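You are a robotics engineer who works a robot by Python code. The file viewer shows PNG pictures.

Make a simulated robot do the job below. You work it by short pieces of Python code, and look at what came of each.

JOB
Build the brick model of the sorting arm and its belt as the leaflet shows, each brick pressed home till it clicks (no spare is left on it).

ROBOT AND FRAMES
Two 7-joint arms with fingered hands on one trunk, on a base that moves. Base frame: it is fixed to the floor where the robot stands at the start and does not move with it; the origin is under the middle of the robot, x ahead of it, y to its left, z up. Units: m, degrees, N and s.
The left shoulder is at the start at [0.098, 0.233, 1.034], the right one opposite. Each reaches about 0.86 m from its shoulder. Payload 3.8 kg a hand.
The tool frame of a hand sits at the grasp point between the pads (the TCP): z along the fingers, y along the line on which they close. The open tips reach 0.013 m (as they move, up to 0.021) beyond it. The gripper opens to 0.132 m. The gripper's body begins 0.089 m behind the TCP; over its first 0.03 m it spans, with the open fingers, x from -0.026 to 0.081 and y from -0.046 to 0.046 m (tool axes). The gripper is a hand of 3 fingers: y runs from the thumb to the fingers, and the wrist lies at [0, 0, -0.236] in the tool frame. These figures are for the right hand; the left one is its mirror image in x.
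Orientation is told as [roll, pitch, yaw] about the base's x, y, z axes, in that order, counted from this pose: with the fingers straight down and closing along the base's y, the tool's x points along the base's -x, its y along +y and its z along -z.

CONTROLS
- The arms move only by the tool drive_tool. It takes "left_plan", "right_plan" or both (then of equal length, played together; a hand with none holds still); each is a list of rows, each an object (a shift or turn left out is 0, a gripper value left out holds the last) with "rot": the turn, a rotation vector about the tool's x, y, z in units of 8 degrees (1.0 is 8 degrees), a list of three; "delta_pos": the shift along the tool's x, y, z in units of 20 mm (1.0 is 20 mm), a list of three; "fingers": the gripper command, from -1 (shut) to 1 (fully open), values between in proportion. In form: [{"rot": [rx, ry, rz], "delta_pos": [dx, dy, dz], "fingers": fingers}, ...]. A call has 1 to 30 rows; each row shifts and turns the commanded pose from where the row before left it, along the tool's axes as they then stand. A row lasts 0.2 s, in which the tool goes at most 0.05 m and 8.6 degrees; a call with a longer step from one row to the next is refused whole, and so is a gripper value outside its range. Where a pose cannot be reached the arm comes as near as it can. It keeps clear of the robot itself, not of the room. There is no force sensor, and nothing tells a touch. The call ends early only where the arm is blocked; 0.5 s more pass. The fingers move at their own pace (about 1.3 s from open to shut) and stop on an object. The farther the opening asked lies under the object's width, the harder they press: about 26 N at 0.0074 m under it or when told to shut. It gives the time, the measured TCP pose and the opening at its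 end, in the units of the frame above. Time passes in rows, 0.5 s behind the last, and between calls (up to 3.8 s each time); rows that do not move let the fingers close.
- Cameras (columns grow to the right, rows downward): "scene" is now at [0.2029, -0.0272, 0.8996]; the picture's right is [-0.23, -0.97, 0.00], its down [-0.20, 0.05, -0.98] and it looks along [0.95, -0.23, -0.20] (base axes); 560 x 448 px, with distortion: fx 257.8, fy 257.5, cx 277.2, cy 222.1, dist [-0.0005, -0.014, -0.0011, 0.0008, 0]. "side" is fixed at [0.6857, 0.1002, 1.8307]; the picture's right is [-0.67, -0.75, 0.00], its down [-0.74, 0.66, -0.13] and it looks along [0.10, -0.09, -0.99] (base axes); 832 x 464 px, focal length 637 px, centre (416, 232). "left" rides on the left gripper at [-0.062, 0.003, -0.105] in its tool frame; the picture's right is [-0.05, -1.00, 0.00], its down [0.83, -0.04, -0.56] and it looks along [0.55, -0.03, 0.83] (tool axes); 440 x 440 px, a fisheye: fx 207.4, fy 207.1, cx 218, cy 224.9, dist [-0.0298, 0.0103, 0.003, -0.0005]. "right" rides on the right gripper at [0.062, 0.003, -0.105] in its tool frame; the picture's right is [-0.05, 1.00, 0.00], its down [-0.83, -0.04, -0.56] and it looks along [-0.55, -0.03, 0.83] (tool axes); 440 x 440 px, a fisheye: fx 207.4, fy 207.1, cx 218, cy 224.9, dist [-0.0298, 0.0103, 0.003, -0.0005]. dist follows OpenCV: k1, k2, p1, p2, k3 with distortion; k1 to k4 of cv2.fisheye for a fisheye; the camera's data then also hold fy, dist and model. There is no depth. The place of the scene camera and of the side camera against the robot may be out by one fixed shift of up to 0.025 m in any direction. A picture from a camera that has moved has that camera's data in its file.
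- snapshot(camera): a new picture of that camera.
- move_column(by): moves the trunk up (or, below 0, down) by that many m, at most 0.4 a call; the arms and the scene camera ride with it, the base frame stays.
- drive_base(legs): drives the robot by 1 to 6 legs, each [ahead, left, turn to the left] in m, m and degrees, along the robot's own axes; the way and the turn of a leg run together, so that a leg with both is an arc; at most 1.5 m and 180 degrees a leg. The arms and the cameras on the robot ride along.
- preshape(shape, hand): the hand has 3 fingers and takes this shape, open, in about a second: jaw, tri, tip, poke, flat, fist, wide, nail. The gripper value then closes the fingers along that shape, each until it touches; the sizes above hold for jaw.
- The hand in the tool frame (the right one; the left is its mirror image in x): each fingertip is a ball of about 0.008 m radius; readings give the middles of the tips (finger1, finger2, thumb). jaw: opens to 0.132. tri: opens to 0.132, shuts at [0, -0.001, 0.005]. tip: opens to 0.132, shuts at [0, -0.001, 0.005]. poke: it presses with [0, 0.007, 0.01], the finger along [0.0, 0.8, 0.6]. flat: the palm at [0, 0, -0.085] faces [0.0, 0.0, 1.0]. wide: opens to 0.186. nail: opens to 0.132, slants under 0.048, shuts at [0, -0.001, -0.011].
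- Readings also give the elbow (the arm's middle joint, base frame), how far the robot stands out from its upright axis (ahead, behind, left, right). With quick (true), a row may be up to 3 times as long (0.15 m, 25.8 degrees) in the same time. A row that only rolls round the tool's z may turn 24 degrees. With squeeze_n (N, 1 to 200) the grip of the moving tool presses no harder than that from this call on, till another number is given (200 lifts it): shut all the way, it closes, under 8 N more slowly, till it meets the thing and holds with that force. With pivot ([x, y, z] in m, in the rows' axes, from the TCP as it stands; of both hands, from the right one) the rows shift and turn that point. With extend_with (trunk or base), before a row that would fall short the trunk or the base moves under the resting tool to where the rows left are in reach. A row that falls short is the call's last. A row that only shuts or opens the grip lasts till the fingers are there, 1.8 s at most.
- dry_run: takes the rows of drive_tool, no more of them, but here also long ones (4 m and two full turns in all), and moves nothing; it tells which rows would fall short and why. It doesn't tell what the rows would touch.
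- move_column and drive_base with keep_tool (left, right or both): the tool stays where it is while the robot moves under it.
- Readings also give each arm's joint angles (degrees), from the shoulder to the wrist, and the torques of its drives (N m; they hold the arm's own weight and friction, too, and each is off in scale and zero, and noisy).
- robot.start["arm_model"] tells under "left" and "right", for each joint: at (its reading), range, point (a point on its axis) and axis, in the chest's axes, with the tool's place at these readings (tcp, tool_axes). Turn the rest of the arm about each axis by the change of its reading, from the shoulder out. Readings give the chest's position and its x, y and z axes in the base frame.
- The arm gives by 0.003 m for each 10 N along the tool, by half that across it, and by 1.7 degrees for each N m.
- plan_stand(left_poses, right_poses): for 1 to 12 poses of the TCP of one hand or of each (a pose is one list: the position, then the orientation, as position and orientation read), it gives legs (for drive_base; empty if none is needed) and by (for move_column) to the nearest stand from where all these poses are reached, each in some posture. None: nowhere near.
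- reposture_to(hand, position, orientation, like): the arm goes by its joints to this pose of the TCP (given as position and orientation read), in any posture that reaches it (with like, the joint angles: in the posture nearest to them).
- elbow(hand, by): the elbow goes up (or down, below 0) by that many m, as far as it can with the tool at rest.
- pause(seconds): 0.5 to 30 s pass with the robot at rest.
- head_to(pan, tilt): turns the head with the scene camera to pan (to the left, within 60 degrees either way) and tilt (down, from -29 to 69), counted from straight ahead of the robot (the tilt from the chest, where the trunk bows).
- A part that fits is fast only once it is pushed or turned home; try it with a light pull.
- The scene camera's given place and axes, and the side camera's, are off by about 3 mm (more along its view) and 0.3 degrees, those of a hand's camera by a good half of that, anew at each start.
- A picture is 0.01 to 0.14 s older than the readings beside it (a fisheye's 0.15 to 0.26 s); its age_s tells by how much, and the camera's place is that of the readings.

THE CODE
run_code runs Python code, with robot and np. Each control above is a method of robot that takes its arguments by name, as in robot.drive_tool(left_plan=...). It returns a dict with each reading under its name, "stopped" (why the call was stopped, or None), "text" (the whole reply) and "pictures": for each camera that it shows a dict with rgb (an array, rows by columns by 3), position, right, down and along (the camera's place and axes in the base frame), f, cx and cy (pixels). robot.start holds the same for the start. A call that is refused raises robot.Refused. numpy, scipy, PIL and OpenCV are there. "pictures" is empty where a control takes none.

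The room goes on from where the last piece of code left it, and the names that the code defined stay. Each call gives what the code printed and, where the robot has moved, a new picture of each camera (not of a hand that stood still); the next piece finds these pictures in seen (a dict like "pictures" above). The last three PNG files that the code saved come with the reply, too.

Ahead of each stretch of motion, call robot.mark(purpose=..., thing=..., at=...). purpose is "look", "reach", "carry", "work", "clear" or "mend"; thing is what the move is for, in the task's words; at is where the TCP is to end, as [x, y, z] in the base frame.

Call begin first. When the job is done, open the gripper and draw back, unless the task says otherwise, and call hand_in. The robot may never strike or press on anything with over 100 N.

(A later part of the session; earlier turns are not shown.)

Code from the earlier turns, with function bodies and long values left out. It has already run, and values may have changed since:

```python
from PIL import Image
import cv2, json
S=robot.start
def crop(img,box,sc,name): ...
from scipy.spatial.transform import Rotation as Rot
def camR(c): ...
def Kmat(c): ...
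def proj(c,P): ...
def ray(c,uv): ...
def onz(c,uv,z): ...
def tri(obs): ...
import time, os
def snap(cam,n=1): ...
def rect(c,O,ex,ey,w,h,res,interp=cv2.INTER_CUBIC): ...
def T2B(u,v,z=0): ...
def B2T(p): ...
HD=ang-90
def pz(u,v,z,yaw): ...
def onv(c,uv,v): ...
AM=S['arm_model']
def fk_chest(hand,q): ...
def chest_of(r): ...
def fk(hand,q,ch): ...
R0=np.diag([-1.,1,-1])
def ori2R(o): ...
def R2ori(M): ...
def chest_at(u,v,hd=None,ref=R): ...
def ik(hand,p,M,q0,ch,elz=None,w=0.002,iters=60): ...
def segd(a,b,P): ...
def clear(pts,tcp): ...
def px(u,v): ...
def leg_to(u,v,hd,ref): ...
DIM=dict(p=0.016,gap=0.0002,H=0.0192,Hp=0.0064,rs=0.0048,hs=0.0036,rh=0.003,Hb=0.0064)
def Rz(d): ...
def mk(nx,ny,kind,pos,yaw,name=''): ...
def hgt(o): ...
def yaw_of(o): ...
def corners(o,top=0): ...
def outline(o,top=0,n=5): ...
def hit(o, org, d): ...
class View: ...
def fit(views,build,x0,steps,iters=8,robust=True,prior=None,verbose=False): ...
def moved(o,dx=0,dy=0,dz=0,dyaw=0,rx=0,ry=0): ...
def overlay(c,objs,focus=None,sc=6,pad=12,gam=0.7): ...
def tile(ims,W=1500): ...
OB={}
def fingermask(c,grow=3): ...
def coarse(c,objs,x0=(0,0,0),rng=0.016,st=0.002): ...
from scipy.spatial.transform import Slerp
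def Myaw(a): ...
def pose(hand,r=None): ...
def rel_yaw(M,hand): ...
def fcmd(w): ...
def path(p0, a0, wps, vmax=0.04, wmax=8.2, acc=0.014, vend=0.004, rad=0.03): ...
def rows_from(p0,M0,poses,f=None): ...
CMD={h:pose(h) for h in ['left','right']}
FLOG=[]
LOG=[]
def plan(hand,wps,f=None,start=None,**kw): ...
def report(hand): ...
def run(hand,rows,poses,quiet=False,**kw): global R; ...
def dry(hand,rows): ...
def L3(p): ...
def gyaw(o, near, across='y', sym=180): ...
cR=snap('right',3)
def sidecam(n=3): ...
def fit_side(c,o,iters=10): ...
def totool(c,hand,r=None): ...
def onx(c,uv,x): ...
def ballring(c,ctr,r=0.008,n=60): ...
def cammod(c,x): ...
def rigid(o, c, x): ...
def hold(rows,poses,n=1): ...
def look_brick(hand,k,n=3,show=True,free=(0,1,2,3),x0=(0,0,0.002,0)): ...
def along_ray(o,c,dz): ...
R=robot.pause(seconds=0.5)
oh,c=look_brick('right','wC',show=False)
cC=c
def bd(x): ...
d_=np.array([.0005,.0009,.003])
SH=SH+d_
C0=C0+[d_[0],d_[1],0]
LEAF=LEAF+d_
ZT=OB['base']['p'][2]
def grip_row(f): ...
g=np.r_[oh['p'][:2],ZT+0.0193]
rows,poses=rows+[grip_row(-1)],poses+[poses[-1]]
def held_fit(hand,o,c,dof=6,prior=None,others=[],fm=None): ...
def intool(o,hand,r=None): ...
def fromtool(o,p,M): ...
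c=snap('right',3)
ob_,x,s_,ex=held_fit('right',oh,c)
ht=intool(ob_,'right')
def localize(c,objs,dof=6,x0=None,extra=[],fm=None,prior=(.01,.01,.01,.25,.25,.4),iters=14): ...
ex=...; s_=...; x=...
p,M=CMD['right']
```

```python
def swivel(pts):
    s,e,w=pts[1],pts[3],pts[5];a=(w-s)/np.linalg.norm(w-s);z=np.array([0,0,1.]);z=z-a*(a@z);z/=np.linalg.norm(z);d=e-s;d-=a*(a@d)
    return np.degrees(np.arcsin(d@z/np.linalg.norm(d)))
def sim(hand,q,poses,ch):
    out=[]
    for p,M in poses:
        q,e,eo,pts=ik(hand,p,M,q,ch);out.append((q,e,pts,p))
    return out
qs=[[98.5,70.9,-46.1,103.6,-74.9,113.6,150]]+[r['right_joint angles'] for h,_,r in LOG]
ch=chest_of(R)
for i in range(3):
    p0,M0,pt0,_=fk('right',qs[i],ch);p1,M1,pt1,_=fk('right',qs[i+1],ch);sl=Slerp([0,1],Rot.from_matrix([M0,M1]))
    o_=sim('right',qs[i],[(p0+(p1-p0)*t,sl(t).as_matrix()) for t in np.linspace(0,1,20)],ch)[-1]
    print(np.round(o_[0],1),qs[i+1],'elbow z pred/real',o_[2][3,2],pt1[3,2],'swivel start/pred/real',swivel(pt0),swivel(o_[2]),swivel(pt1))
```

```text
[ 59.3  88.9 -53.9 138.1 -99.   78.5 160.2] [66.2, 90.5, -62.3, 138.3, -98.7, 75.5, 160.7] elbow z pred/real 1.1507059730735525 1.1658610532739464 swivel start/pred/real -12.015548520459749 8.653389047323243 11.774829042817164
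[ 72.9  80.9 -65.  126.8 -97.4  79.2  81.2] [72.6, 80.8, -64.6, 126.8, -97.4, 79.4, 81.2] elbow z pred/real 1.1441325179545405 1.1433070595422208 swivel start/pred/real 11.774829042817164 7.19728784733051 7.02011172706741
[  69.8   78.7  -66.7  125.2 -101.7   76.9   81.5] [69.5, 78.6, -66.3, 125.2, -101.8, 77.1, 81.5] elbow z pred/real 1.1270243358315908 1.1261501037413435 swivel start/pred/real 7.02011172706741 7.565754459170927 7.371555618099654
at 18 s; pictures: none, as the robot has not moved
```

```python
BP=OB['base']
def cell(i,j,lev=0.0,bp=None):   # i,j: centre in stud units from the front left corner
    bp=bp or BP;return bp['p']+bp['M']@np.array([(i-5)*DIM['p'],(j-4)*DIM['p'],hgt(bp)+lev])
print(B2T(cell(0,0)),B2T(cell(10,8)))
jobs={'right':[(k,OB[k]['p']) for k in ['wB','k1','k2','k4','kpl','bpl','blue','redB','orA','yel','w22','w28','slB','k5']]+[('c2,3',cell(2,3)),('c2,5',cell(2,5)),('c8,1',cell(8,1)),('c8,7',cell(8,7))],
      'left':[(k,OB[k]['p']) for k in ['wA','k3','k4','k1','green','slA','redA']]+[('c2,3',cell(2,3)),('c8,1',cell(8,1)),('c8,4',cell(8,4))]}
qn={'right':[125,25,-120,95,-65,50,30],'left':[122,34,-117,103,-77,49,-6]}
for ub,vb in [(0.45,-0.09),(0.45,-0.11),(0.48,-0.10),(0.48,-0.12)]:
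    ch=chest_at(ub,vb);print('---',ub,vb)
    for h in jobs:
        out=[]
        for k,p in jobs[h]:
            res_=[]
            for dz in (0.02,0.055):
                q,e,eo,pts=ik(h,p+[0,0,dz],Myaw(130 if h=='right' else 0),qn[h],ch,1.21);res_.append((q[3],e,clear(pts,p+[0,0,dz])[:2].min(),pts[3,2]))
            out.append('%s q4 %d/%d e%d cl%d'%(k,res_[0][0],res_[1][0],1000*max(res_[0][1],res_[1][1]),1000*res_[0][2]))
        print(h,' | '.join(out))
```

```text
[0.5724 0.3255 0.8049] [0.4079 0.4478 0.8049]
--- 0.45 -0.09
right wB q4 85/87 e0 cl154 | k1 q4 49/52 e5 cl127 | k2 q4 47/50 e12 cl122 | k4 q4 65/67 e0 cl87 | kpl q4 107/109 e0 cl218 | bpl q4 64/66 e0 cl173 | blue q4 141/144 e0 cl81 | redB q4 82/84 e0 cl223 | orA q4 108/110 e0 cl104 | yel q4 100/102 e0 cl162 | w22 q4 59/61 e0 cl191 | w28 q4 117/119 e0 cl151 | slB q4 117/119 e0 cl87 | k5 q4 144/144 e29 cl181 | c2,3 q4 74/76 e0 cl126 | c2,5 q4 65/67 e0 cl131 | c8,1 q4 99/100 e0 cl111 | c8,7 q4 74/76 e0 cl129
left wA q4 83/85 e0 cl188 | k3 q4 109/111 e0 cl137 | k4 q4 116/118 e0 cl89 | k1 q4 37/40 e25 cl105 | green q4 93/95 e0 cl147 | slA q4 55/58 e0 cl129 | redA q4 69/72 e0 cl152 | c2,3 q4 100/102 e0 cl124 | c8,1 q4 98/99 e0 cl111 | c8,4 q4 86/88 e0 cl130
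--- 0.45 -0.11
right wB q4 79/81 e0 cl144 | k1 q4 38/41 e26 cl108 | k2 q4 35/38 e30 cl101 | k4 q4 59/62 e0 cl78 | kpl q4 102/104 e0 cl217 | bpl q4 55/58 e0 cl162 | blue q4 137/140 e0 cl81 | redB q4 75/77 e0 cl227 | orA q4 103/105 e0 cl98 | yel q4 95/97 e0 cl157 | w22 q4 50/52 e12 cl177 | w28 q4 113/115 e0 cl151 | slB q4 112/114 e0 cl83 | k5 q4 142/144 e20 cl176 | c2,3 q4 68/70 e0 cl116 | c2,5 q4 58/60 e0 cl121 | c8,1 q4 94/96 e0 cl105 | c8,7 q4 68/70 e0 cl131
left wA q4 77/79 e0 cl178 | k3 q4 105/106 e0 cl135 | k4 q4 112/114 e0 cl85 | k1 q4 22/25 e20 cl70 | green q4 88/90 e0 cl139 | slA q4 45/48 e18 cl120 | redA q4 62/64 e0 cl146 | c2,3 q4 95/97 e0 cl117 | c8,1 q4 93/95 e0 cl105 | c8,4 q4 81/83 e0 cl126
--- 0.48 -0.1
right wB q4 84/85 e0 cl144 | k1 q4 50/53 e4 cl128 | k2 q4 45/48 e18 cl119 | k4 q4 71/73 e0 cl89 | kpl q4 102/104 e0 cl215 | bpl q4 58/60 e0 cl156 | blue q4 138/140 e0 cl81 | redB q4 75/77 e0 cl212 | orA q4 108/110 e0 cl98 | yel q4 97/99 e0 cl153 | w22 q4 50/52 e12 cl164 | w28 q4 113/115 e0 cl150 | slB q4 116/117 e0 cl81 | k5 q4 140/142 e0 cl179 | c2,3 q4 77/79 e0 cl124 | c2,5 q4 68/70 e0 cl131 | c8,1 q4 100/102 e0 cl107 | c8,7 q4 75/77 e0 cl130
left wA q4 80/82 e0 cl191 | k3 q4 107/109 e0 cl139 | k4 q4 113/115 e0 cl91 | k1 q4 19/21 e15 cl62 | green q4 89/91 e0 cl148 | slA q4 45/48 e15 cl121 | redA q4 64/67 e0 cl156 | c2,3 q4 95/97 e0 cl123 | c8,1 q4 91/93 e0 cl108 | c8,4 q4 79/81 e0 cl130
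--- 0.48 -0.12
right wB q4 77/79 e0 cl134 | k1 q4 39/41 e26 cl109 | k2 q4 32/35 e31 cl94 | k4 q4 65/68 e0 cl81 | kpl q4 97/99 e0 cl213 | bpl q4 48/51 e15 cl140 | blue q4 134/136 e0 cl81 | redB q4 69/71 e0 cl212 | orA q4 103/105 e0 cl92 | yel q4 92/94 e0 cl148 | w22 q4 39/41 e30 cl148 | w28 q4 109/111 e0 cl150 | slB q4 111/113 e0 cl77 | k5 q4 137/139 e20 cl177 | c2,3 q4 71/74 e0 cl115 | c2,5 q4 61/64 e0 cl121 | c8,1 q4 96/97 e0 cl101 | c8,7 q4 69/71 e0 cl133
left wA q4 74/76 e0 cl180 | k3 q4 102/104 e0 cl137 | k4 q4 108/110 e0 cl86 | k1 q4 4/3 e28 cl21 | green q4 83/85 e0 cl140 | slA q4 33/36 e29 cl96 | redA q4 56/58 e0 cl146 | c2,3 q4 90/92 e0 cl115 | c8,1 q4 86/88 e0 cl101 | c8,4 q4 73/75 e0 cl120
at 18 s; pictures: none, as the robot has not moved
```

```python
def simrep(hand,poses,q=None,ch=None,every=False):
    ch=ch or chest_of(R);o_=sim(hand,R[hand+'_joint angles'] if q is None else q,poses,ch)
    cl=np.array([clear(pts,p) for q,e,pts,p in o_]);Q=np.array([q for q,e,pts,p in o_]);rg=np.array(AM[hand]['range'])
    mg=np.minimum(Q-rg[:,0],rg[:,1]-Q).min(0)
    print(hand,len(poses),'rows; min clear',np.round(cl.min(0)*1000),'end',np.round(cl[-1]*1000),'max e',round(max(e for q,e,_,_ in o_)*1000,1),'end elbow',B2T(o_[-1][2][3]),'swivel %.0f'%swivel(o_[-1][2]),'q',np.round(Q[-1]),'margin',np.round(mg))
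    return Q[-1],cl.min(0)
rR,pR=plan('right',[(CMD['right'][0]+[0,0,0.05],75),(T2B(0.10,0.125,0.90),110)])
rL,pL=plan('left',[(T2B(0.72,0.20,1.15),0),(T2B(0.80,0.19,1.06),0)],f=fcmd(0.05))
qR,_=simrep('right',pR);qL,_=simrep('left',pL)
x,y,h=R['robot x, y, heading'];b0=B2T([x,y,0]);db=T2B(0.475,-0.10)-T2B(*b0[:2]);ch2=(chest_of(R)[0]+db,chest_of(R)[1])
st=(pR[-1][0]+db,pR[-1][1]);print(B2T(st[0]))
for up in [0,0.06,0.1,0.14]:
    z0=fk('right',qR,ch2)[2][3,2];q=ik('right',st[0],st[1],qR,ch2,z0+up)[0]
    r_,p_=plan('right',[(T2B(0.25,0.37,0.90),135),(cell(2,5,0.06),178),(cell(2,5,0.02),178)],start=st);print(up,z0+up,end=' ');simrep('right',p_,q,ch2)
```

```text
right 8 rows; min clear [380. 115.  71.] end [408. 179. 139.] max e 0.0 end elbow [-0.1025 -0.0884  1.19  ] swivel 11 q [ 74.  93. -61. 123. -87.  79.  29.] margin [96. 54. 82. 17. 64. 35. 91.]
left 9 rows; min clear [294. 268.  82.] end [394. 268. 141.] max e 0.1 end elbow [ 0.9458 -0.0604  1.2222] swivel -2 q [ 93.  88. -56.  99. -77. 103. -54.] margin [ 57.  59.  91.  45.  87.   0. 118.]
[0.1429 0.2919 0.9   ]
0 1.189964392483095 right 14 rows; min clear [ 32.  60. 118.] end [ 32.  60. 188.] max e 0.0 end elbow [0.2705 0.2732 1.0902] swivel -6 q [  95.   19.  -73.   69. -101.   85.  -19.] margin [ 73.  42.  74.  23.  63.  24. 144.]
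0.06 1.249964392483095 right 14 rows; min clear [ 93. 112. 118.] end [ 93. 112. 188.] max e 0.0 end elbow [0.2865 0.2782 1.1635] swivel 22 q [110.  20. -98.  69. -78.  69. -19.] margin [ 55.  43.  38.  22.  81.  44. 145.]
0.1 1.289964392483095 right 14 rows; min clear [119. 128. 118.] end [119. 128. 188.] max e 0.0 end elbow [0.3046 0.2732 1.1951] swivel 36 q [ 117.   18. -110.   69.  -66.   61.  -22.] margin [ 34.  41.  11.  23.  86.  52. 147.]
0.14 1.3299643924830948 right 14 rows; min clear [127. 132. 118.] end [127. 132. 188.] max e 0.1 end elbow [0.3123 0.2703 1.2051] swivel 41 q [ 119.   17. -114.   69.  -61.   58.  -23.] margin [ 26.  40.   0.  24.  90.  55. 149.]
at 18 s; pictures: none, as the robot has not moved
```

```python
def run2(rl,pl,rr,pr,**kw):
    global R
    n=max(len(rl),len(rr));rl,pl=hold(rl,pl,n-len(rl));rr,pr=hold(rr,pr,n-len(rr))
    R=robot.drive_tool(left_plan=rl,right_plan=rr,**kw);CMD['left']=pl[-1];CMD['right']=pr[-1]
    for h,p_ in (('left',pl),('right',pr)):
        LOG.append((h,p_[-1],{k:v for k,v in R.items() if k!='pictures'}));FLOG.append((h,R[h+'_shape'],R[h+'_width'],R[h+'_fingertips']));report(h)
    if R['stopped']: print(R['text'][:400])
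def base_move(u,v):
    global R
    r0=R;R=robot.drive_base(legs=[leg_to(u,v,HD,R)])
    x0,y0,h0=r0['robot x, y, heading'];x1,y1,h1=R['robot x, y, heading'];Z=Rz(h1-h0)
    for h in CMD: CMD[h]=(Z@(CMD[h][0]-[x0,y0,0])+[x1,y1,0],Z@CMD[h][1])
    print('base',B2T([x1,y1,0]),h1-HD,R['stopped']);report('left');report('right')
robot.mark(purpose="carry",thing="white 2x4 brick (step 2)",at=L3(cell(2,5,0.0185)))
run2(rL,pL,rR,pR)
if not R['stopped']:
    base_move(0.475,-0.10)
if not R['stopped']:
    R=robot.elbow(hand='right',by=0.085);report('right')
```

```text
left T [0.7998 0.1917 1.0608] yaw 0.0 err mm [ 1.  -1.4  0.8] rot err [-0.1  0.  -0. ] w 0.0497 stopped None
  q [105.5, 89.7, -73.4, 99.1, -73.3, 97.1, -55.9] elbow [ 0.9431 -0.0678  1.2507] clear [0.406 0.269 0.141] chest [0.4718, 0.4339, 1.1494] t 20.0
  tips [[-0.012, 0.0316, 0.0048], [0.0122, 0.0321, 0.0056], [-0.0001, -0.0333, 0.0039]] tau [11.57, 4.23, 6.64, -1.33, -0.03, -0.06, 0.07]
right T [0.1007 0.1247 0.9018] yaw 109.9 err mm [0.3 0.7 1.8] rot err [ 0.1 -0.1  0.1] w 0.0575 stopped None
  q [73.2, 92.2, -61.4, 122.2, -87.4, 79.1, 29.4] elbow [-0.1007 -0.0873  1.1887] clear [0.411 0.178 0.138] chest [0.4718, 0.4339, 1.1494] t 20.0
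  tips [[0.0125, 0.0371, 0.0048], [-0.012, 0.0365, 0.0051], [0.0001, -0.0384, 0.0034]] tau [8.76, 7.88, 4.56, 0.07, -0.24, 0.16, 0.14]
base [ 0.4765 -0.1048  0.    ] -0.09608056993911163 None
left T [0.8384 0.3589 1.0619] yaw -0.3 err mm [ 1.1 -3.9  1.9] rot err [-0.  -0.1 -0.2] w 0.05 stopped None
  q [105.6, 89.8, -73.3, 99.1, -73.3, 97.2, -55.8] elbow [0.9834 0.1012 1.2518] clear [0.277 0.316 0.228] chest [0.6158, 0.3393, 1.1496] t 22.1
  tips [[-0.012, 0.0316, 0.0048], [0.0122, 0.0321, 0.0056], [-0.0001, -0.0333, 0.0039]] tau [11.8, 3.93, 6.77, -1.62, 0.01, 0.02, -0.02]
right T [0.1403 0.2915 0.8996] yaw 109.5 err mm [ 4.5 -5.8 -0.4] rot err [ 0.1 -0.1 -0. ] w 0.0575 stopped None
  q [73.2, 92.2, -61.4, 122.2, -87.4, 79.1, 29.5] elbow [-0.0625  0.0767  1.1922] clear [0.261 0.141 0.123] chest [0.6158, 0.3393, 1.1496] t 22.1
  tips [[0.0125, 0.0371, 0.0048], [-0.012, 0.0365, 0.0051], [0.0001, -0.0384, 0.0034]] tau [9.4, 7.97, 4.38, 0.21, -0.14, 0.0, 0.12]
right T [0.1403 0.2918 0.8993] yaw 109.5 err mm [ 4.7 -6.  -0.7] rot err [ 0.1 -0.1 -0. ] w 0.0574 stopped None
  q [115.7, 90.6, -116.1, 120.8, -83.1, 62.7, 28.0] elbow [-0.0366  0.0892  1.268 ] clear [0.275 0.141 0.124] chest [0.611, 0.3433, 1.1573] t 24.1
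  tips [[0.0125, 0.0371, 0.0048], [-0.012, 0.0365, 0.0051], [0.0001, -0.0384, 0.0034]] tau [9.57, 0.69, 3.84, -0.53, -0.18, 0.13, 0.12]
at 24 s; pictures: scene, right, left, side
```

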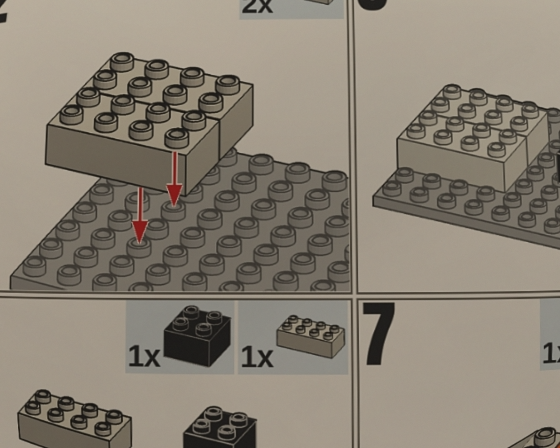

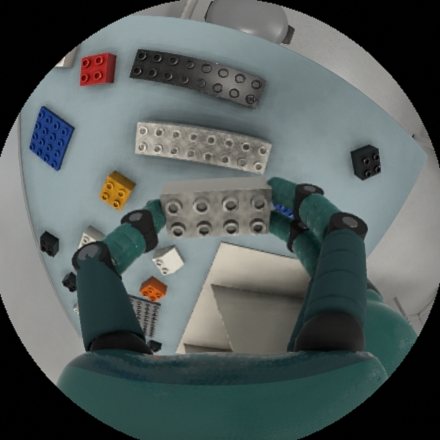

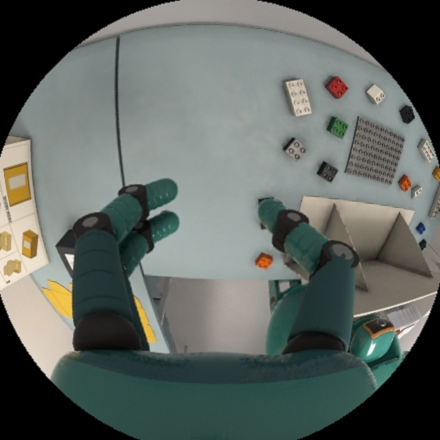

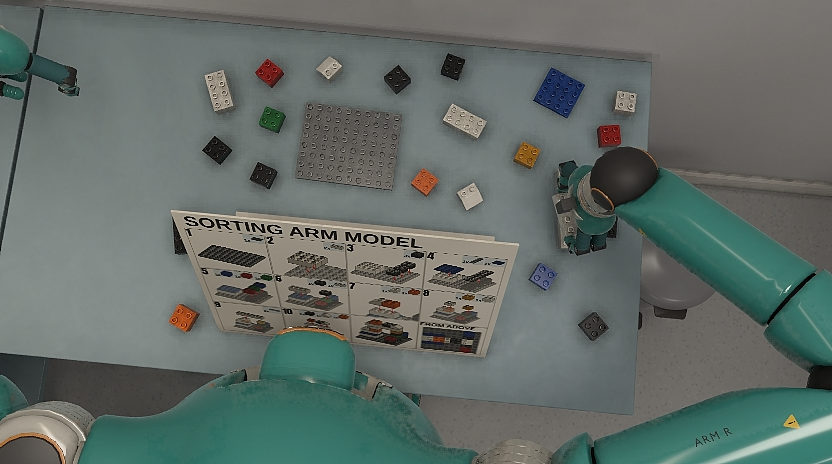

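```python
import re
def drytips(hand,rows):
    t=robot.dry_run(**{hand+'_plan':rows})['text'];m=re.search(hand+r' fingertips[^\[]*(\[\[.*?\]\])',t);return np.array(json.loads(m.group(1))),t
def sync(hand,quiet=False):
    Mc=CMD[hand][1];rg=np.random.default_rng(1);A=[];B=[]
    for i in range(10):
        d=np.r_[rg.uniform(-.04,.04,2),rg.uniform(-.06,-.0)]
        tp,t=drytips(hand,[{'delta_pos':list(d/.02),'rot':[0,0,0]}])
        if 'every row' in t: A.append(d+np.mean(R[hand+'_fingertips'],0));B.append(tp.mean(0))
    A=np.array(A);B=np.array(B);M=pose(hand)[1];p=(B-A@M.T).mean(0)
    if not quiet: print(hand,'cmd shift',np.round((p-CMD[hand][0])*1000,1),'read-cmd',np.round((pose(hand)[0]-p)*1000,1),'sd',np.round((B-A@M.T).std(0)*1000,2))
    CMD[hand]=(p,Myaw(rel_yaw(M,hand)))
sync('right');sync('left')
c=snap('right',3);hw=fromtool(ht,*pose('right'))
x,s_,ex=localize(c,[OB[k] for k in ['k5','w28','kpl','yel','redB','bpl','slB']],prior=(.02,.02,.02,.5,.5,.8),iters=25);print(x,s_,ex)
ob_,x,s_,ex=held_fit('right',hw,c);ht=intool(ob_,'right');print(x,ex,ht['p'],Rot.from_matrix(R0@ht['M']).as_euler('xyz',degrees=True))
cl=snap('left',3)
x,s_,ex=localize(cl,[OB[k] for k in ['wA','redA','green','k3','k4','slA','orB','k1']],prior=(.02,.02,.02,.5,.5,.8),iters=25);print(x,s_,ex)
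```

```text
right cmd shift [ 4.3 -4.5  0.6] read-cmd [ 0.4 -1.5 -1.3] sd [0.23 0.2  0.23]
left cmd shift [ 2.5 -4.   1.5] read-cmd [-1.1 -0.1  0.3] sd [0.14 0.15 0.25]
[ 0.0013  0.0004  0.0036 -0.166  -0.0706  0.2079] [0.     0.     0.     0.0121 0.0104 0.0064] [0.85 0.67 0.18 0.77 0.8  0.86 0.75]
[-0.0008 -0.0016  0.0038  0.4137 -0.0146  0.5271] [0.4] [-0.0011 -0.0006  0.0145] [  0.4516  -0.4654 -89.9083]
[ 0.0046  0.0004  0.0063  0.1259 -0.207   0.0799] [0.0001 0.0001 0.0001 0.0123 0.0125 0.0144] [0.86 0.72 0.8  0.82 0.84 0.87 0.87 0.84]
at 24 s; pictures: scene, side
```

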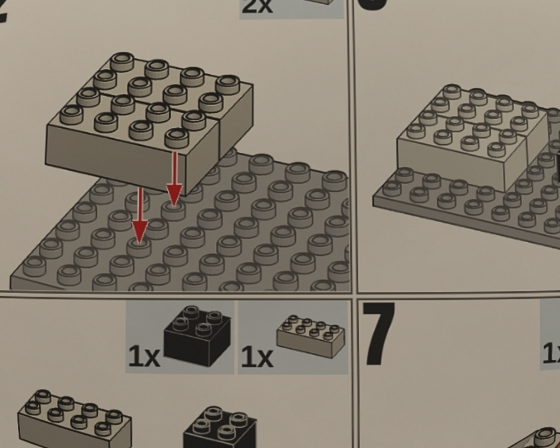

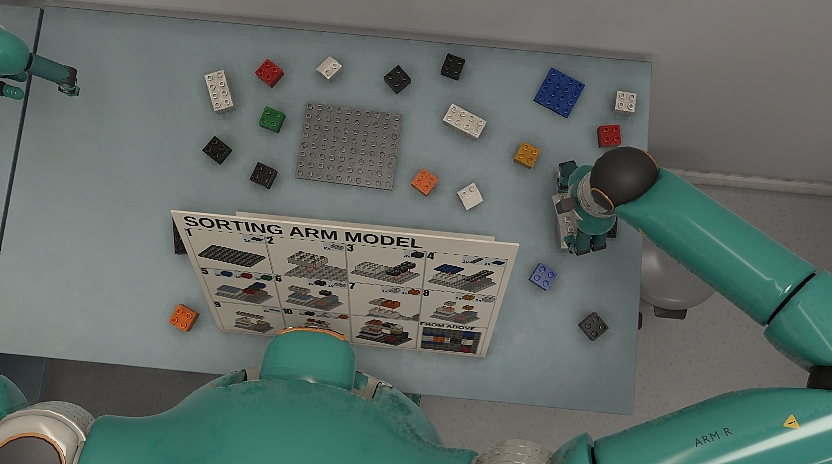

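```python
def plan(hand,wps,f=None,start=None,tail=True,**kw):
    p0,M0=start or CMD[hand];a0=rel_yaw(M0,hand);Q=path(p0,a0,wps,**kw)
    if tail:
        prev=Q[-2] if len(Q)>1 else np.r_[p0,a0];d=Q[-1]-prev;Q=np.r_[Q[:-1],[Q[-1]-0.25*d,Q[-1]-0.04*d,Q[-1]]]
    n=len(Q);tilt=Rot.from_matrix(Myaw(a0).T@M0).as_rotvec()
    poses=[(q[:3],Myaw(q[3])@Rot.from_rotvec(tilt*max(0,1-(i+1)/min(n,4))).as_matrix()) for i,q in enumerate(Q)]
    return rows_from(p0,M0,poses,f),poses
HT={'right':dict(OB['wC'],p=np.array([-0.0028,-0.0006,0.0183]),M=R0@Rot.from_euler('xyz',[0.4,-0.5,-90.1],degrees=True).as_matrix())}
def tool_for(ht,tgt,near):
    # level tool pose that puts the held brick (tool frame) on tgt; yaw nearest to `near`
    best=None;sym=360 if tgt['kind']=='s' else (90 if tgt['nx']==tgt['ny'] else 180)
    y0=yaw_of(fromtool(ht,np.zeros(3),Myaw(0)));a=yaw_of(tgt)-y0;a+=np.round((near-a)/sym)*sym
    return tgt['p']-Myaw(a)@ht['p'],a
H=DIM['H'];Hp=DIM['Hp']
SPEC={'w1':(4,2,'b',2,3,0,0),'w2':(4,2,'b',2,5,0,0),'f1':(2,2,'b',8,1,0,0),'f2':(2,2,'b',8,4,0,0),'f3':(2,2,'b',8,7,0,0),'kp':(8,2,'p',8,4,H,90),'bp':(4,4,'p',2,4,H,0),
'red':(2,2,'b',8,1,H+Hp,0),'grn':(2,2,'b',8,4,H+Hp,0),'blu':(2,2,'b',8,7,H+Hp,0),'k6':(2,2,'b',8,4,2*H+Hp,0),'w6':(4,2,'b',2,4,H+Hp,0),'s7':(2,2,'s',1,4,2*H+Hp,180),'o7':(2,2,'b',3,4,2*H+Hp,0),
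'y8':(2,2,'b',8,4,3*H+Hp,0),'w8':(2,2,'b',3,4,3*H+Hp,0),'w9':(8,2,'b',5,4,4*H+Hp,0),'o10':(2,2,'b',3,4,5*H+Hp,0),'k10':(2,2,'b',6,4,5*H+Hp,0),'s10':(2,2,'s',8,4,5*H+Hp,0)}
def slot(n,bp=None):
    bp=bp or BP;nx,ny,kd,i,j,lev,a=SPEC[n];return dict(nx=nx,ny=ny,kind=kd,p=cell(i,j,lev,bp),M=bp['M']@Rz(a),name=n)
BUILT=[]
p,a=tool_for(HT['right'],slot('w1'),180);print(B2T(p),a)
rows,poses=plan('right',[(T2B(0.24,0.38,0.90),135),(p+[0,0,0.055],a),(p+[0,0,0.015],a)],rad=0.05)
q,cl_=simrep('right',poses)
if cl_.min()>0.085:
    run('right',rows,poses)
c=snap('right',4);crop(c['rgb'],(90,70,350,330),5,'a.png')
```

```text
[0.538  0.3751 0.8232] 178.06269253493969
right 16 rows; min clear [119. 120. 121.] end [119. 120. 159.] max e 0.0 end elbow [0.2846 0.268  1.1916] swivel 26 q [ 110.   20. -101.   74.  -76.   65.  -15.] margin [ 54.  43.  32.  25.  82.  48. 146.]
right T [0.5378 0.3755 0.8397] yaw 178.1 err mm [ 0.1 -0.4  1.5] rot err [ 0.    0.   -0.04] w 0.0574 stopped None
  q [113.1, 21.6, -100.6, 76.8, -76.1, 65.9, -13.4] elbow [0.2807 0.2776 1.1909] clear [0.116 0.124 0.159] chest [0.6151, 0.3385, 1.1497] t 27.5
  tips [[0.0125, 0.0371, 0.0048], [-0.012, 0.0365, 0.0051], [0.0001, -0.0384, 0.0034]] tau [16.51, 4.38, 3.82, -1.03, -0.22, -0.08, 0.14]
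at 28 s; pictures: scene, right, side, a.png
```

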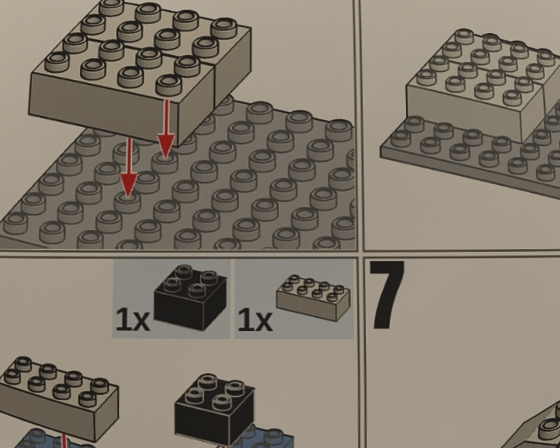

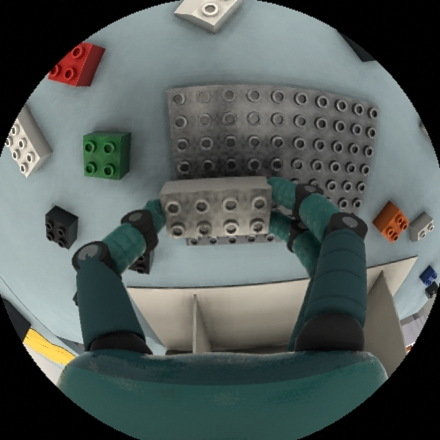

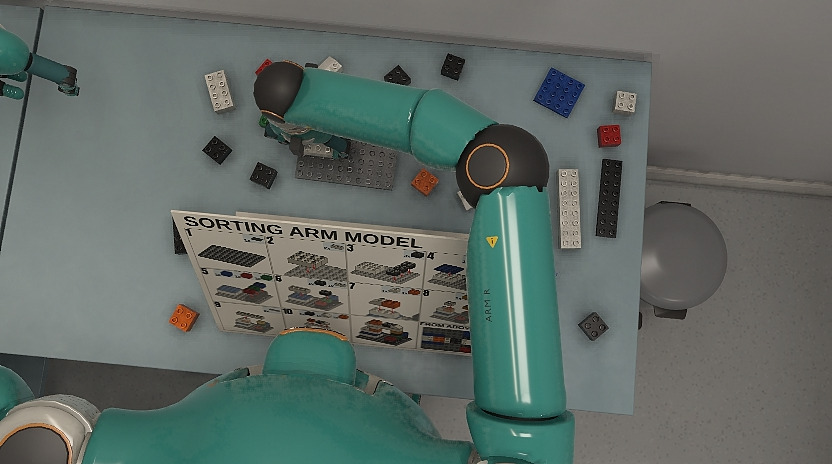

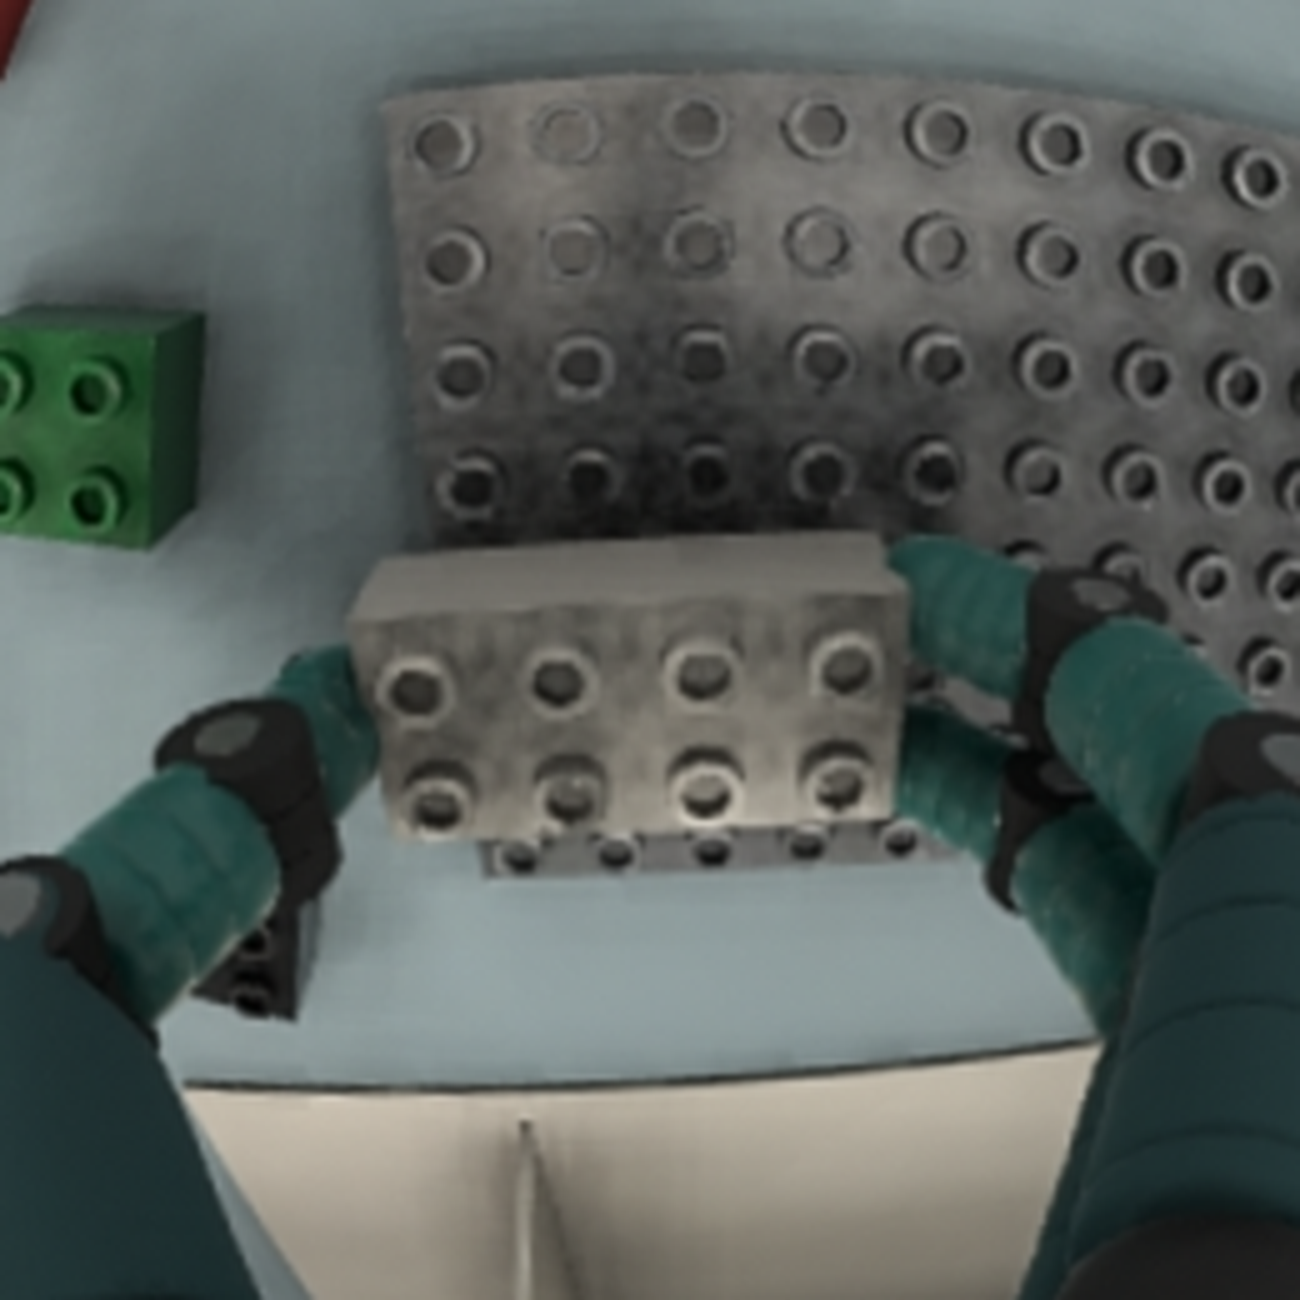

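```python
DIM['dh']=0.004
def cmdcam(c,hand):
    # the same picture, with the camera placed by the commanded pose instead of the noisy reading
    t=CAMT[hand];p,M=CMD[hand];n=dict(c);n['position']=M@t['position']+p
    for k in ('right','down','along'): n[k]=M@t[k]
    n['hand']=hand;n['tips']=np.array(R[hand+'_fingertips']);n['tool']=(p,M);return n
CAMT={}
for h in ('left','right'):
    ts=[totool(S['pictures'][h],h,S)]+([totool(c,h)] if h=='right' else [])
    CAMT[h]={k:np.mean([t[k] for t in ts],0) for k in ('position','right','down','along')};print(CAMT[h])
    u_,s_,vt=np.linalg.svd(np.array([CAMT[h][k] for k in ('right','down','along')]));Q=u_@vt
    for i,k in enumerate(('right','down','along')): CAMT[h][k]=Q[i]
def hsnap(hand,n=4): return cmdcam(snap(hand,n),hand)
def handmask(c,grow=3):
    m=fingermask(c,grow).astype(np.uint8);p,M=c['tool'];tips=c['tips'];w=tips[:2,1].mean()-tips[2,1]-0.016
    dy=np.interp(w,[0.0,0.028,0.048,0.08,0.132],[.017,.013,.009,.005,-.002])
    for t in tips:
        sg=np.sign(t[1]);dip=t+[0,sg*dy,-np.sqrt(0.023**2-dy**2)];pip=dip+[0,sg*0.015,-0.029]
        for b,r in ((dip,0.0135),(pip,0.016),((dip+pip)/2,0.011)):
            cv2.fillConvexPoly(m,np.round(ballring(c,M@b+p,r,24)).astype(np.int32),1)
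    m[350:]=1
    return m>0
def objmask(c,objs,grow=3):
    m=np.zeros(c['rgb'].shape[:2],np.uint8)
    for o in objs: cv2.fillConvexPoly(m,cv2.convexHull(np.round(proj(c,outline(o,DIM['hs']*0.7))).astype(np.int32)),1)
    return (cv2.dilate(m,cv2.getStructuringElement(cv2.MORPH_ELLIPSE,(2*grow+1,2*grow+1))) if grow else m)>0
def model(bp,names=None): return [bp]+[slot(n,bp) for n in (BUILT if names is None else names)]
def fit_base(c,bp,held=None,names=None,coarse=True,tilt=0.15):
    fm=handmask(c)
    if held is not None: fm=fm|objmask(c,[held],5)
    if coarse:
        v=View(c,model(bp,names),mask=fm,sig=1.6,hp=5,ss=1,pad=12);x,s_,ex=fit([v],lambda x:model(moved(bp,*x),names),[0,0,0],[.001,.001,.001],iters=6,robust=False);bp=moved(bp,*x)
    v=View(c,model(bp,names),mask=fm,ss=2)
    x,s_,ex=fit([v],lambda x:model(moved(bp,*x),names),[0]*6,[.0004,.0004,.0004,.3,.3,.3],iters=10,prior=[.01,.01,.01,2,tilt,tilt]);return moved(bp,*x),s_,ex[0]
def fit_held(c,o,bg,tilt=1.0,zp=0.005,iters=12):
    v=View(c,[o],mask=handmask(c,2));x,s_,ex=fit([v],lambda x:[moved(o,*x)]+bg,[0]*6,[.0003,.0003,.0003,.6,.6,.6],iters=iters,prior=[.005,.005,zp,3,tilt,tilt]);return moved(o,*x),s_,ex[0]
def rel(o,t):
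    M=t['M'].T@o['M'];e=Rot.from_matrix(M).as_euler('ZYX',degrees=True);sym=360 if t['kind']=='s' else (90 if t['nx']==t['ny'] else 180);up=M[:,2]
    return np.round(t['M'].T@(o['p']-t['p'])*1000,2),round((e[0]+sym/2)%sym-sym/2,2),np.round(np.degrees(up[:2]),2)
def measure(hand,name,bp=None,show=True,coarse=True,**kw):
    c=hsnap(hand);p,M=CMD[hand];o=fromtool(HT[hand],p,M)
    b,s1,e1=fit_base(c,bp or BP,o,coarse=coarse);o,s2,e2=fit_held(c,o,model(b),**kw)
    n=dict(o);n['p']=M.T@(o['p']-p);n['M']=M.T@o['M'];t=slot(name,b)
    print('base-BP mm',np.round((b['p']-BP['p'])*1000,1),'yaw %.2f'%(yaw_of(b)-yaw_of(BP)),'tilt',np.round(np.degrees(b['M'][:2,2]),2),'ex',e1)
    print('held in tool mm',np.round(n['p']*1000,2),'tilt',np.round(np.degrees(n['M'][:2,2]),2),'sd',np.round(s2*[1e3,1e3,1e3,1,1,1],2),'ex',e2)
    print('held vs slot (mm, yaw, lean)',*rel(o,t))
    if show:
        im,raw=overlay(c,model(b)+[o],focus=[o,t],sc=4,pad=38);Image.fromarray(tile([im,raw],1700)).save('a.png')
    return b,n,c
b,n,c=measure('right','w1')
Image.fromarray((c['rgb']*(1-0.6*handmask(c)[...,None])).astype(np.uint8)).resize((880,880)).save('b.png')
```

```text
{'position': array([-0.0639,  0.0027, -0.104 ]), 'right': array([-0.0509, -0.9987, -0.0016]), 'down': array([ 0.8306, -0.0415, -0.5554]), 'along': array([ 0.5548, -0.0295,  0.8316])}
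{'position': array([ 0.0605,  0.0033, -0.1044]), 'right': array([-0.0507,  0.9987,  0.0004]), 'down': array([-0.8307, -0.042 , -0.5551]), 'along': array([-0.5543, -0.0285,  0.8318])}
base-BP mm [-3.6  0.4 -2. ] yaw -0.18 tilt [-0.09 -0.02] ex 0.64
held in tool mm [-2.12 -0.92 15.41] tilt [0.91 0.71] sd [0.1  0.1  0.12 0.14 0.2  0.23] ex 0.41
held vs slot (mm, yaw, lean) [-2.79  3.2  19.82] 0.35 [0.63 0.96]
at 28 s; pictures: a.png, b.png
```

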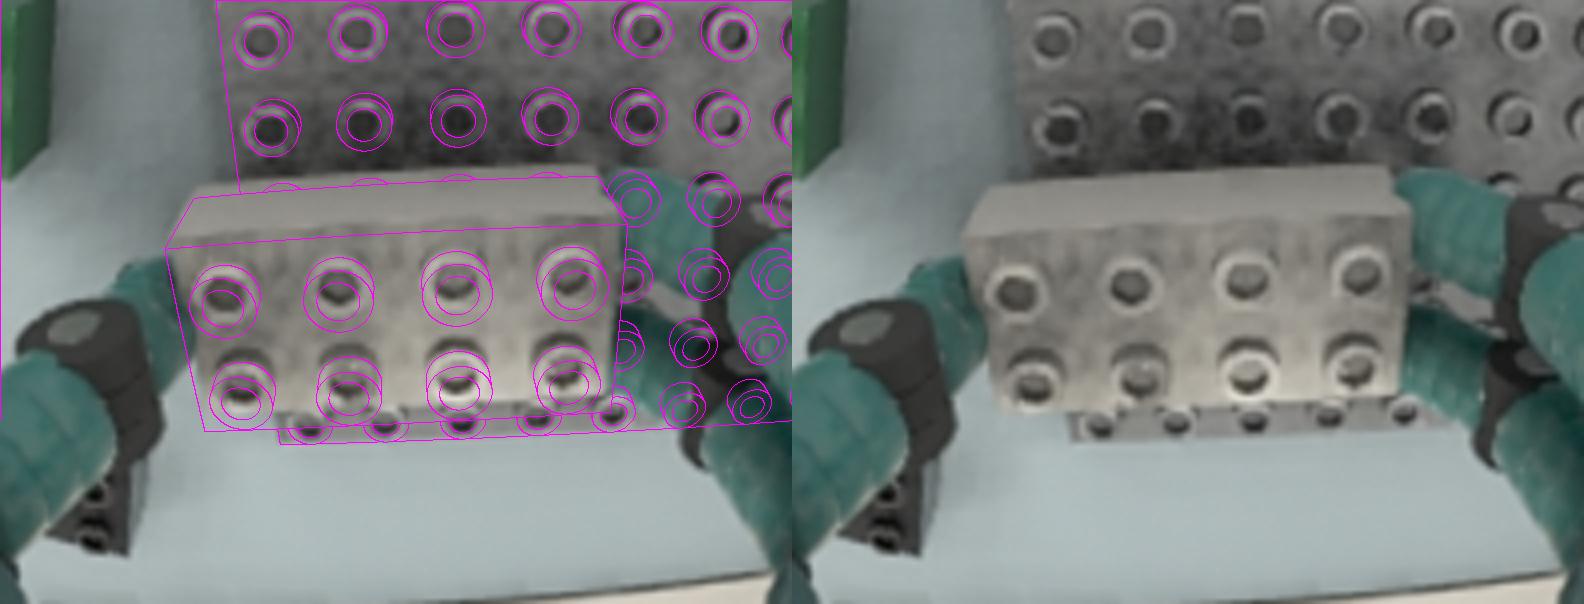

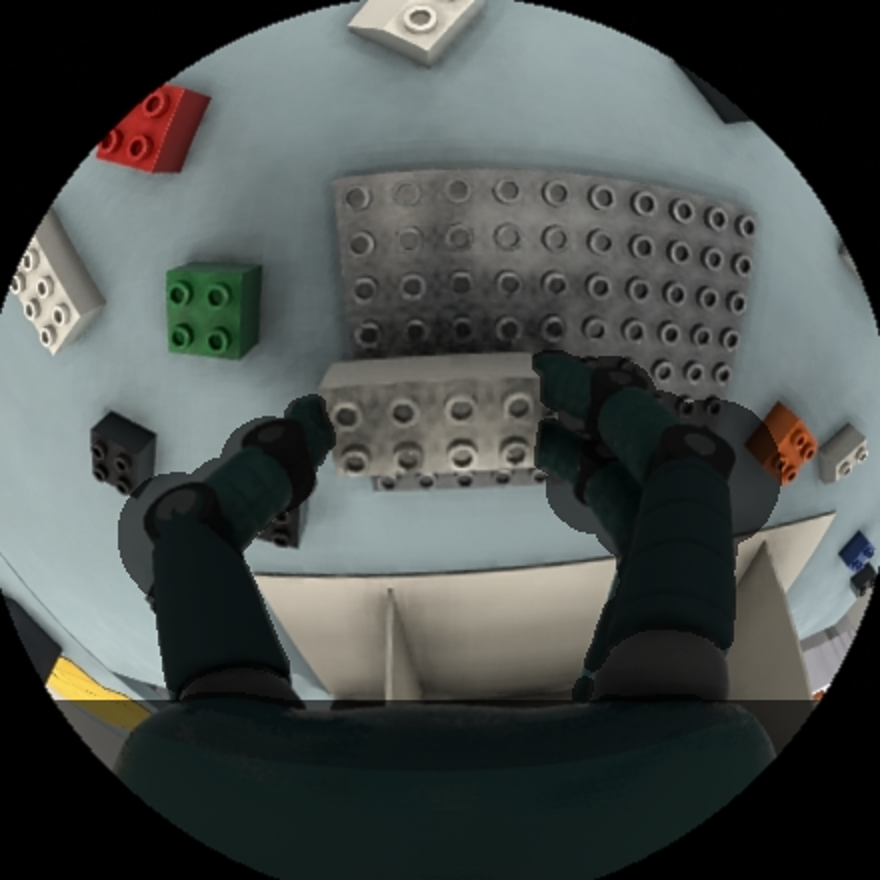

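```python
raw=snap('right',1)
for nm,cc,r in [('start',S['pictures']['right'],S),('cR',cR,LOG[0][2]),('cC',cC,LOG[1][2]),('now',raw,R)]:
    t=totool(cc,'right',r);print(nm,t['position'],t['along'],t['right'])
for nm,cc,i in [('cR',cR,0),('cC',cC,1),('now',raw,-1)]:
    p,M=LOG[i][1];print(nm,'by cmd',M.T@(cc['position']-p),M.T@cc['along'],M.T@cc['right'])
print(seen['right']['position'],raw['position'],R['pictures'].keys() if R['pictures'] else None)
```

```text
start [ 0.0607  0.0036 -0.104 ] [-0.5541 -0.0284  0.832 ] [-0.0514  0.9987 -0.0001]
cR [ 0.0626  0.003  -0.1055] [-0.5552 -0.0282  0.8312] [-0.0512  0.9986 -0.0003]
cC [ 0.0613  0.0039 -0.1065] [-0.5542 -0.0285  0.8319] [-0.0538  0.9985 -0.0016]
now [ 0.0603  0.003  -0.1048] [-0.5544 -0.0286  0.8317] [-0.0501  0.9987  0.001 ]
cR by cmd [ 0.0616  0.0046 -0.1057] [-0.5538 -0.0278  0.8322] [-0.0504  0.9987 -0.0002]
cC by cmd [ 0.0615  0.0035 -0.1063] [-0.5556 -0.0283  0.831 ] [-0.056   0.9983 -0.0034]
now by cmd [ 0.0607  0.0031 -0.1063] [-0.5544 -0.0282  0.8317] [-0.0494  0.9987  0.001 ]
[ 1.0175 -0.0059  0.9445] [ 1.0175 -0.0059  0.9445] None
at 28 s; pictures: none, as the robot has not moved
```

```python
CAMT['right']['position']=np.array([0.0616,0.0033,-0.1055]);CAMT['left']['position']=np.array([-0.0616,0.0033,-0.1055])
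_cmdcam=cmdcam
def cmdcam(c,hand):
    n=_cmdcam(c,hand);n['given']=c.get('given',np.r_[c['position']-n['position'],np.degrees(Rot.from_matrix(camR(c).T@camR(n)).as_rotvec())]);return n
def grid_start(c,o,bg,mask,rx=0.004,ry=0.002,st=0.001):
    M=c['tool'][1];v=View(c,[o],mask=mask,ss=2,pad=10)
    v.m=cv2.dilate(v.m.astype(np.uint8),np.ones((7,7),np.uint8)).astype(bool)&(v.good>0);v.Y=np.stack([v.hpf(v.Ig[...,k])[v.m] for k in range(3)],1);v.wt=np.ones(len(v.Y),np.float32)
    cs=[(np.sum(v.res([moved(o,*(M@[a,b,0]))]+bg)[0]**2),a,b) for a in np.arange(-rx,rx+1e-6,st) for b in np.arange(-ry,ry+1e-6,st)]
    _,a,b=min(cs);return moved(o,*(M@[a,b,0]))
def fit_held(c,o,bg,tilt=1.0,zp=0.005,iters=12,grid=True):
    m=handmask(c,2)
    if grid: o=grid_start(c,o,bg,m)
    v=View(c,[o],mask=m);x,s_,ex=fit([v],lambda x:[moved(o,*x)]+bg,[0]*6,[.0003,.0003,.0003,.6,.6,.6],iters=iters,prior=[.005,.005,zp,3,tilt,tilt]);return moved(o,*x),s_,ex[0]
t=time.time();b,n,c=measure('right','w1');print(time.time()-t,c['given'])
```

```text
base-BP mm [-2.9 -0.4 -0.9] yaw -0.18 tilt [-0.09 -0.  ] ex 0.64
held in tool mm [-0.24 -1.14 17.39] tilt [0.18 0.92] sd [0.05 0.05 0.06 0.07 0.08 0.12] ex 0.68
held vs slot (mm, yaw, lean) [-3.    4.01 16.78] 0.27 [0.85 0.24]
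10.484730243682861 [-0.0005  0.0008  0.0008  0.0278 -0.0195  0.0788]
at 28 s; pictures: a.png
```

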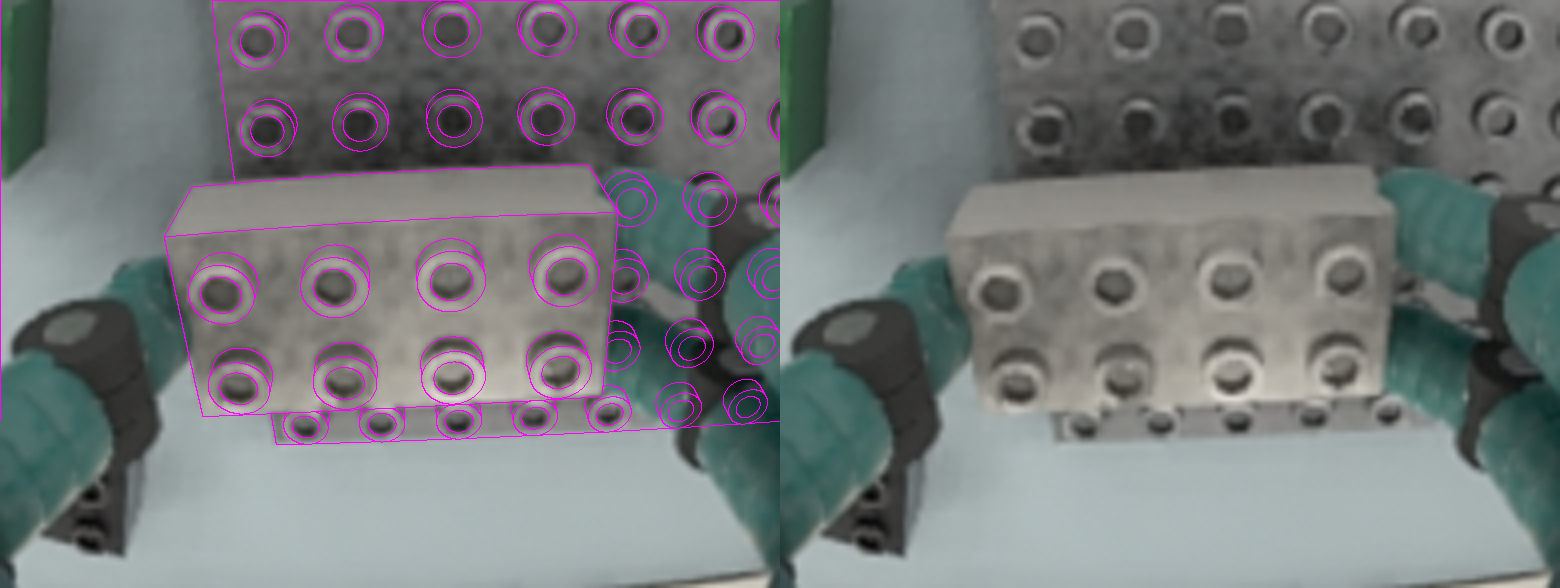

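```python
def approach(hand,name,b,n,z,near=None,**kw):
    HT[hand]=n;p,a=tool_for(n,slot(name,b),rel_yaw(CMD[hand][1],hand) if near is None else near);return p+[0,0,z],a
p,a=approach('right','w1',b,n,0.006)
rows,poses=plan('right',[(p,a)],vmax=0.008,acc=0.005,vend=0.002);run('right',rows,poses);print(len(rows))
b,n,c=measure('right','w1',b);print(c['given'])
```

```text
right T [0.5357 0.3706 0.8278] yaw 178.1 err mm [0.1 0.7 0.4] rot err [ 0.    0.   -0.31] w 0.0574 stopped None
  q [112.2, 21.6, -101.3, 77.7, -77.1, 64.8, -12.5] elbow [0.2787 0.2768 1.1839] clear [0.112 0.118 0.155] chest [0.6154, 0.3385, 1.1497] t 28.6
  tips [[0.0125, 0.0371, 0.0048], [-0.012, 0.0365, 0.0051], [0.0001, -0.0384, 0.0034]] tau [16.48, 4.9, 3.99, -1.71, -0.13, 0.07, 0.12]
5
base-BP mm [-3.1 -0.5 -0.2] yaw -0.41 tilt [-0.07 -0.08] ex 0.64
held in tool mm [-0.26 -1.08 17.36] tilt [0.29 0.76] sd [0.05 0.05 0.07 0.07 0.1  0.13] ex 0.66
held vs slot (mm, yaw, lean) [-0.11 -0.2   5.28] 0.27 [0.65 0.28]
[ 0.0003  0.0007 -0.0009  0.0298 -0.1328  0.1588]
at 29 s; pictures: scene, right, side, a.png
```

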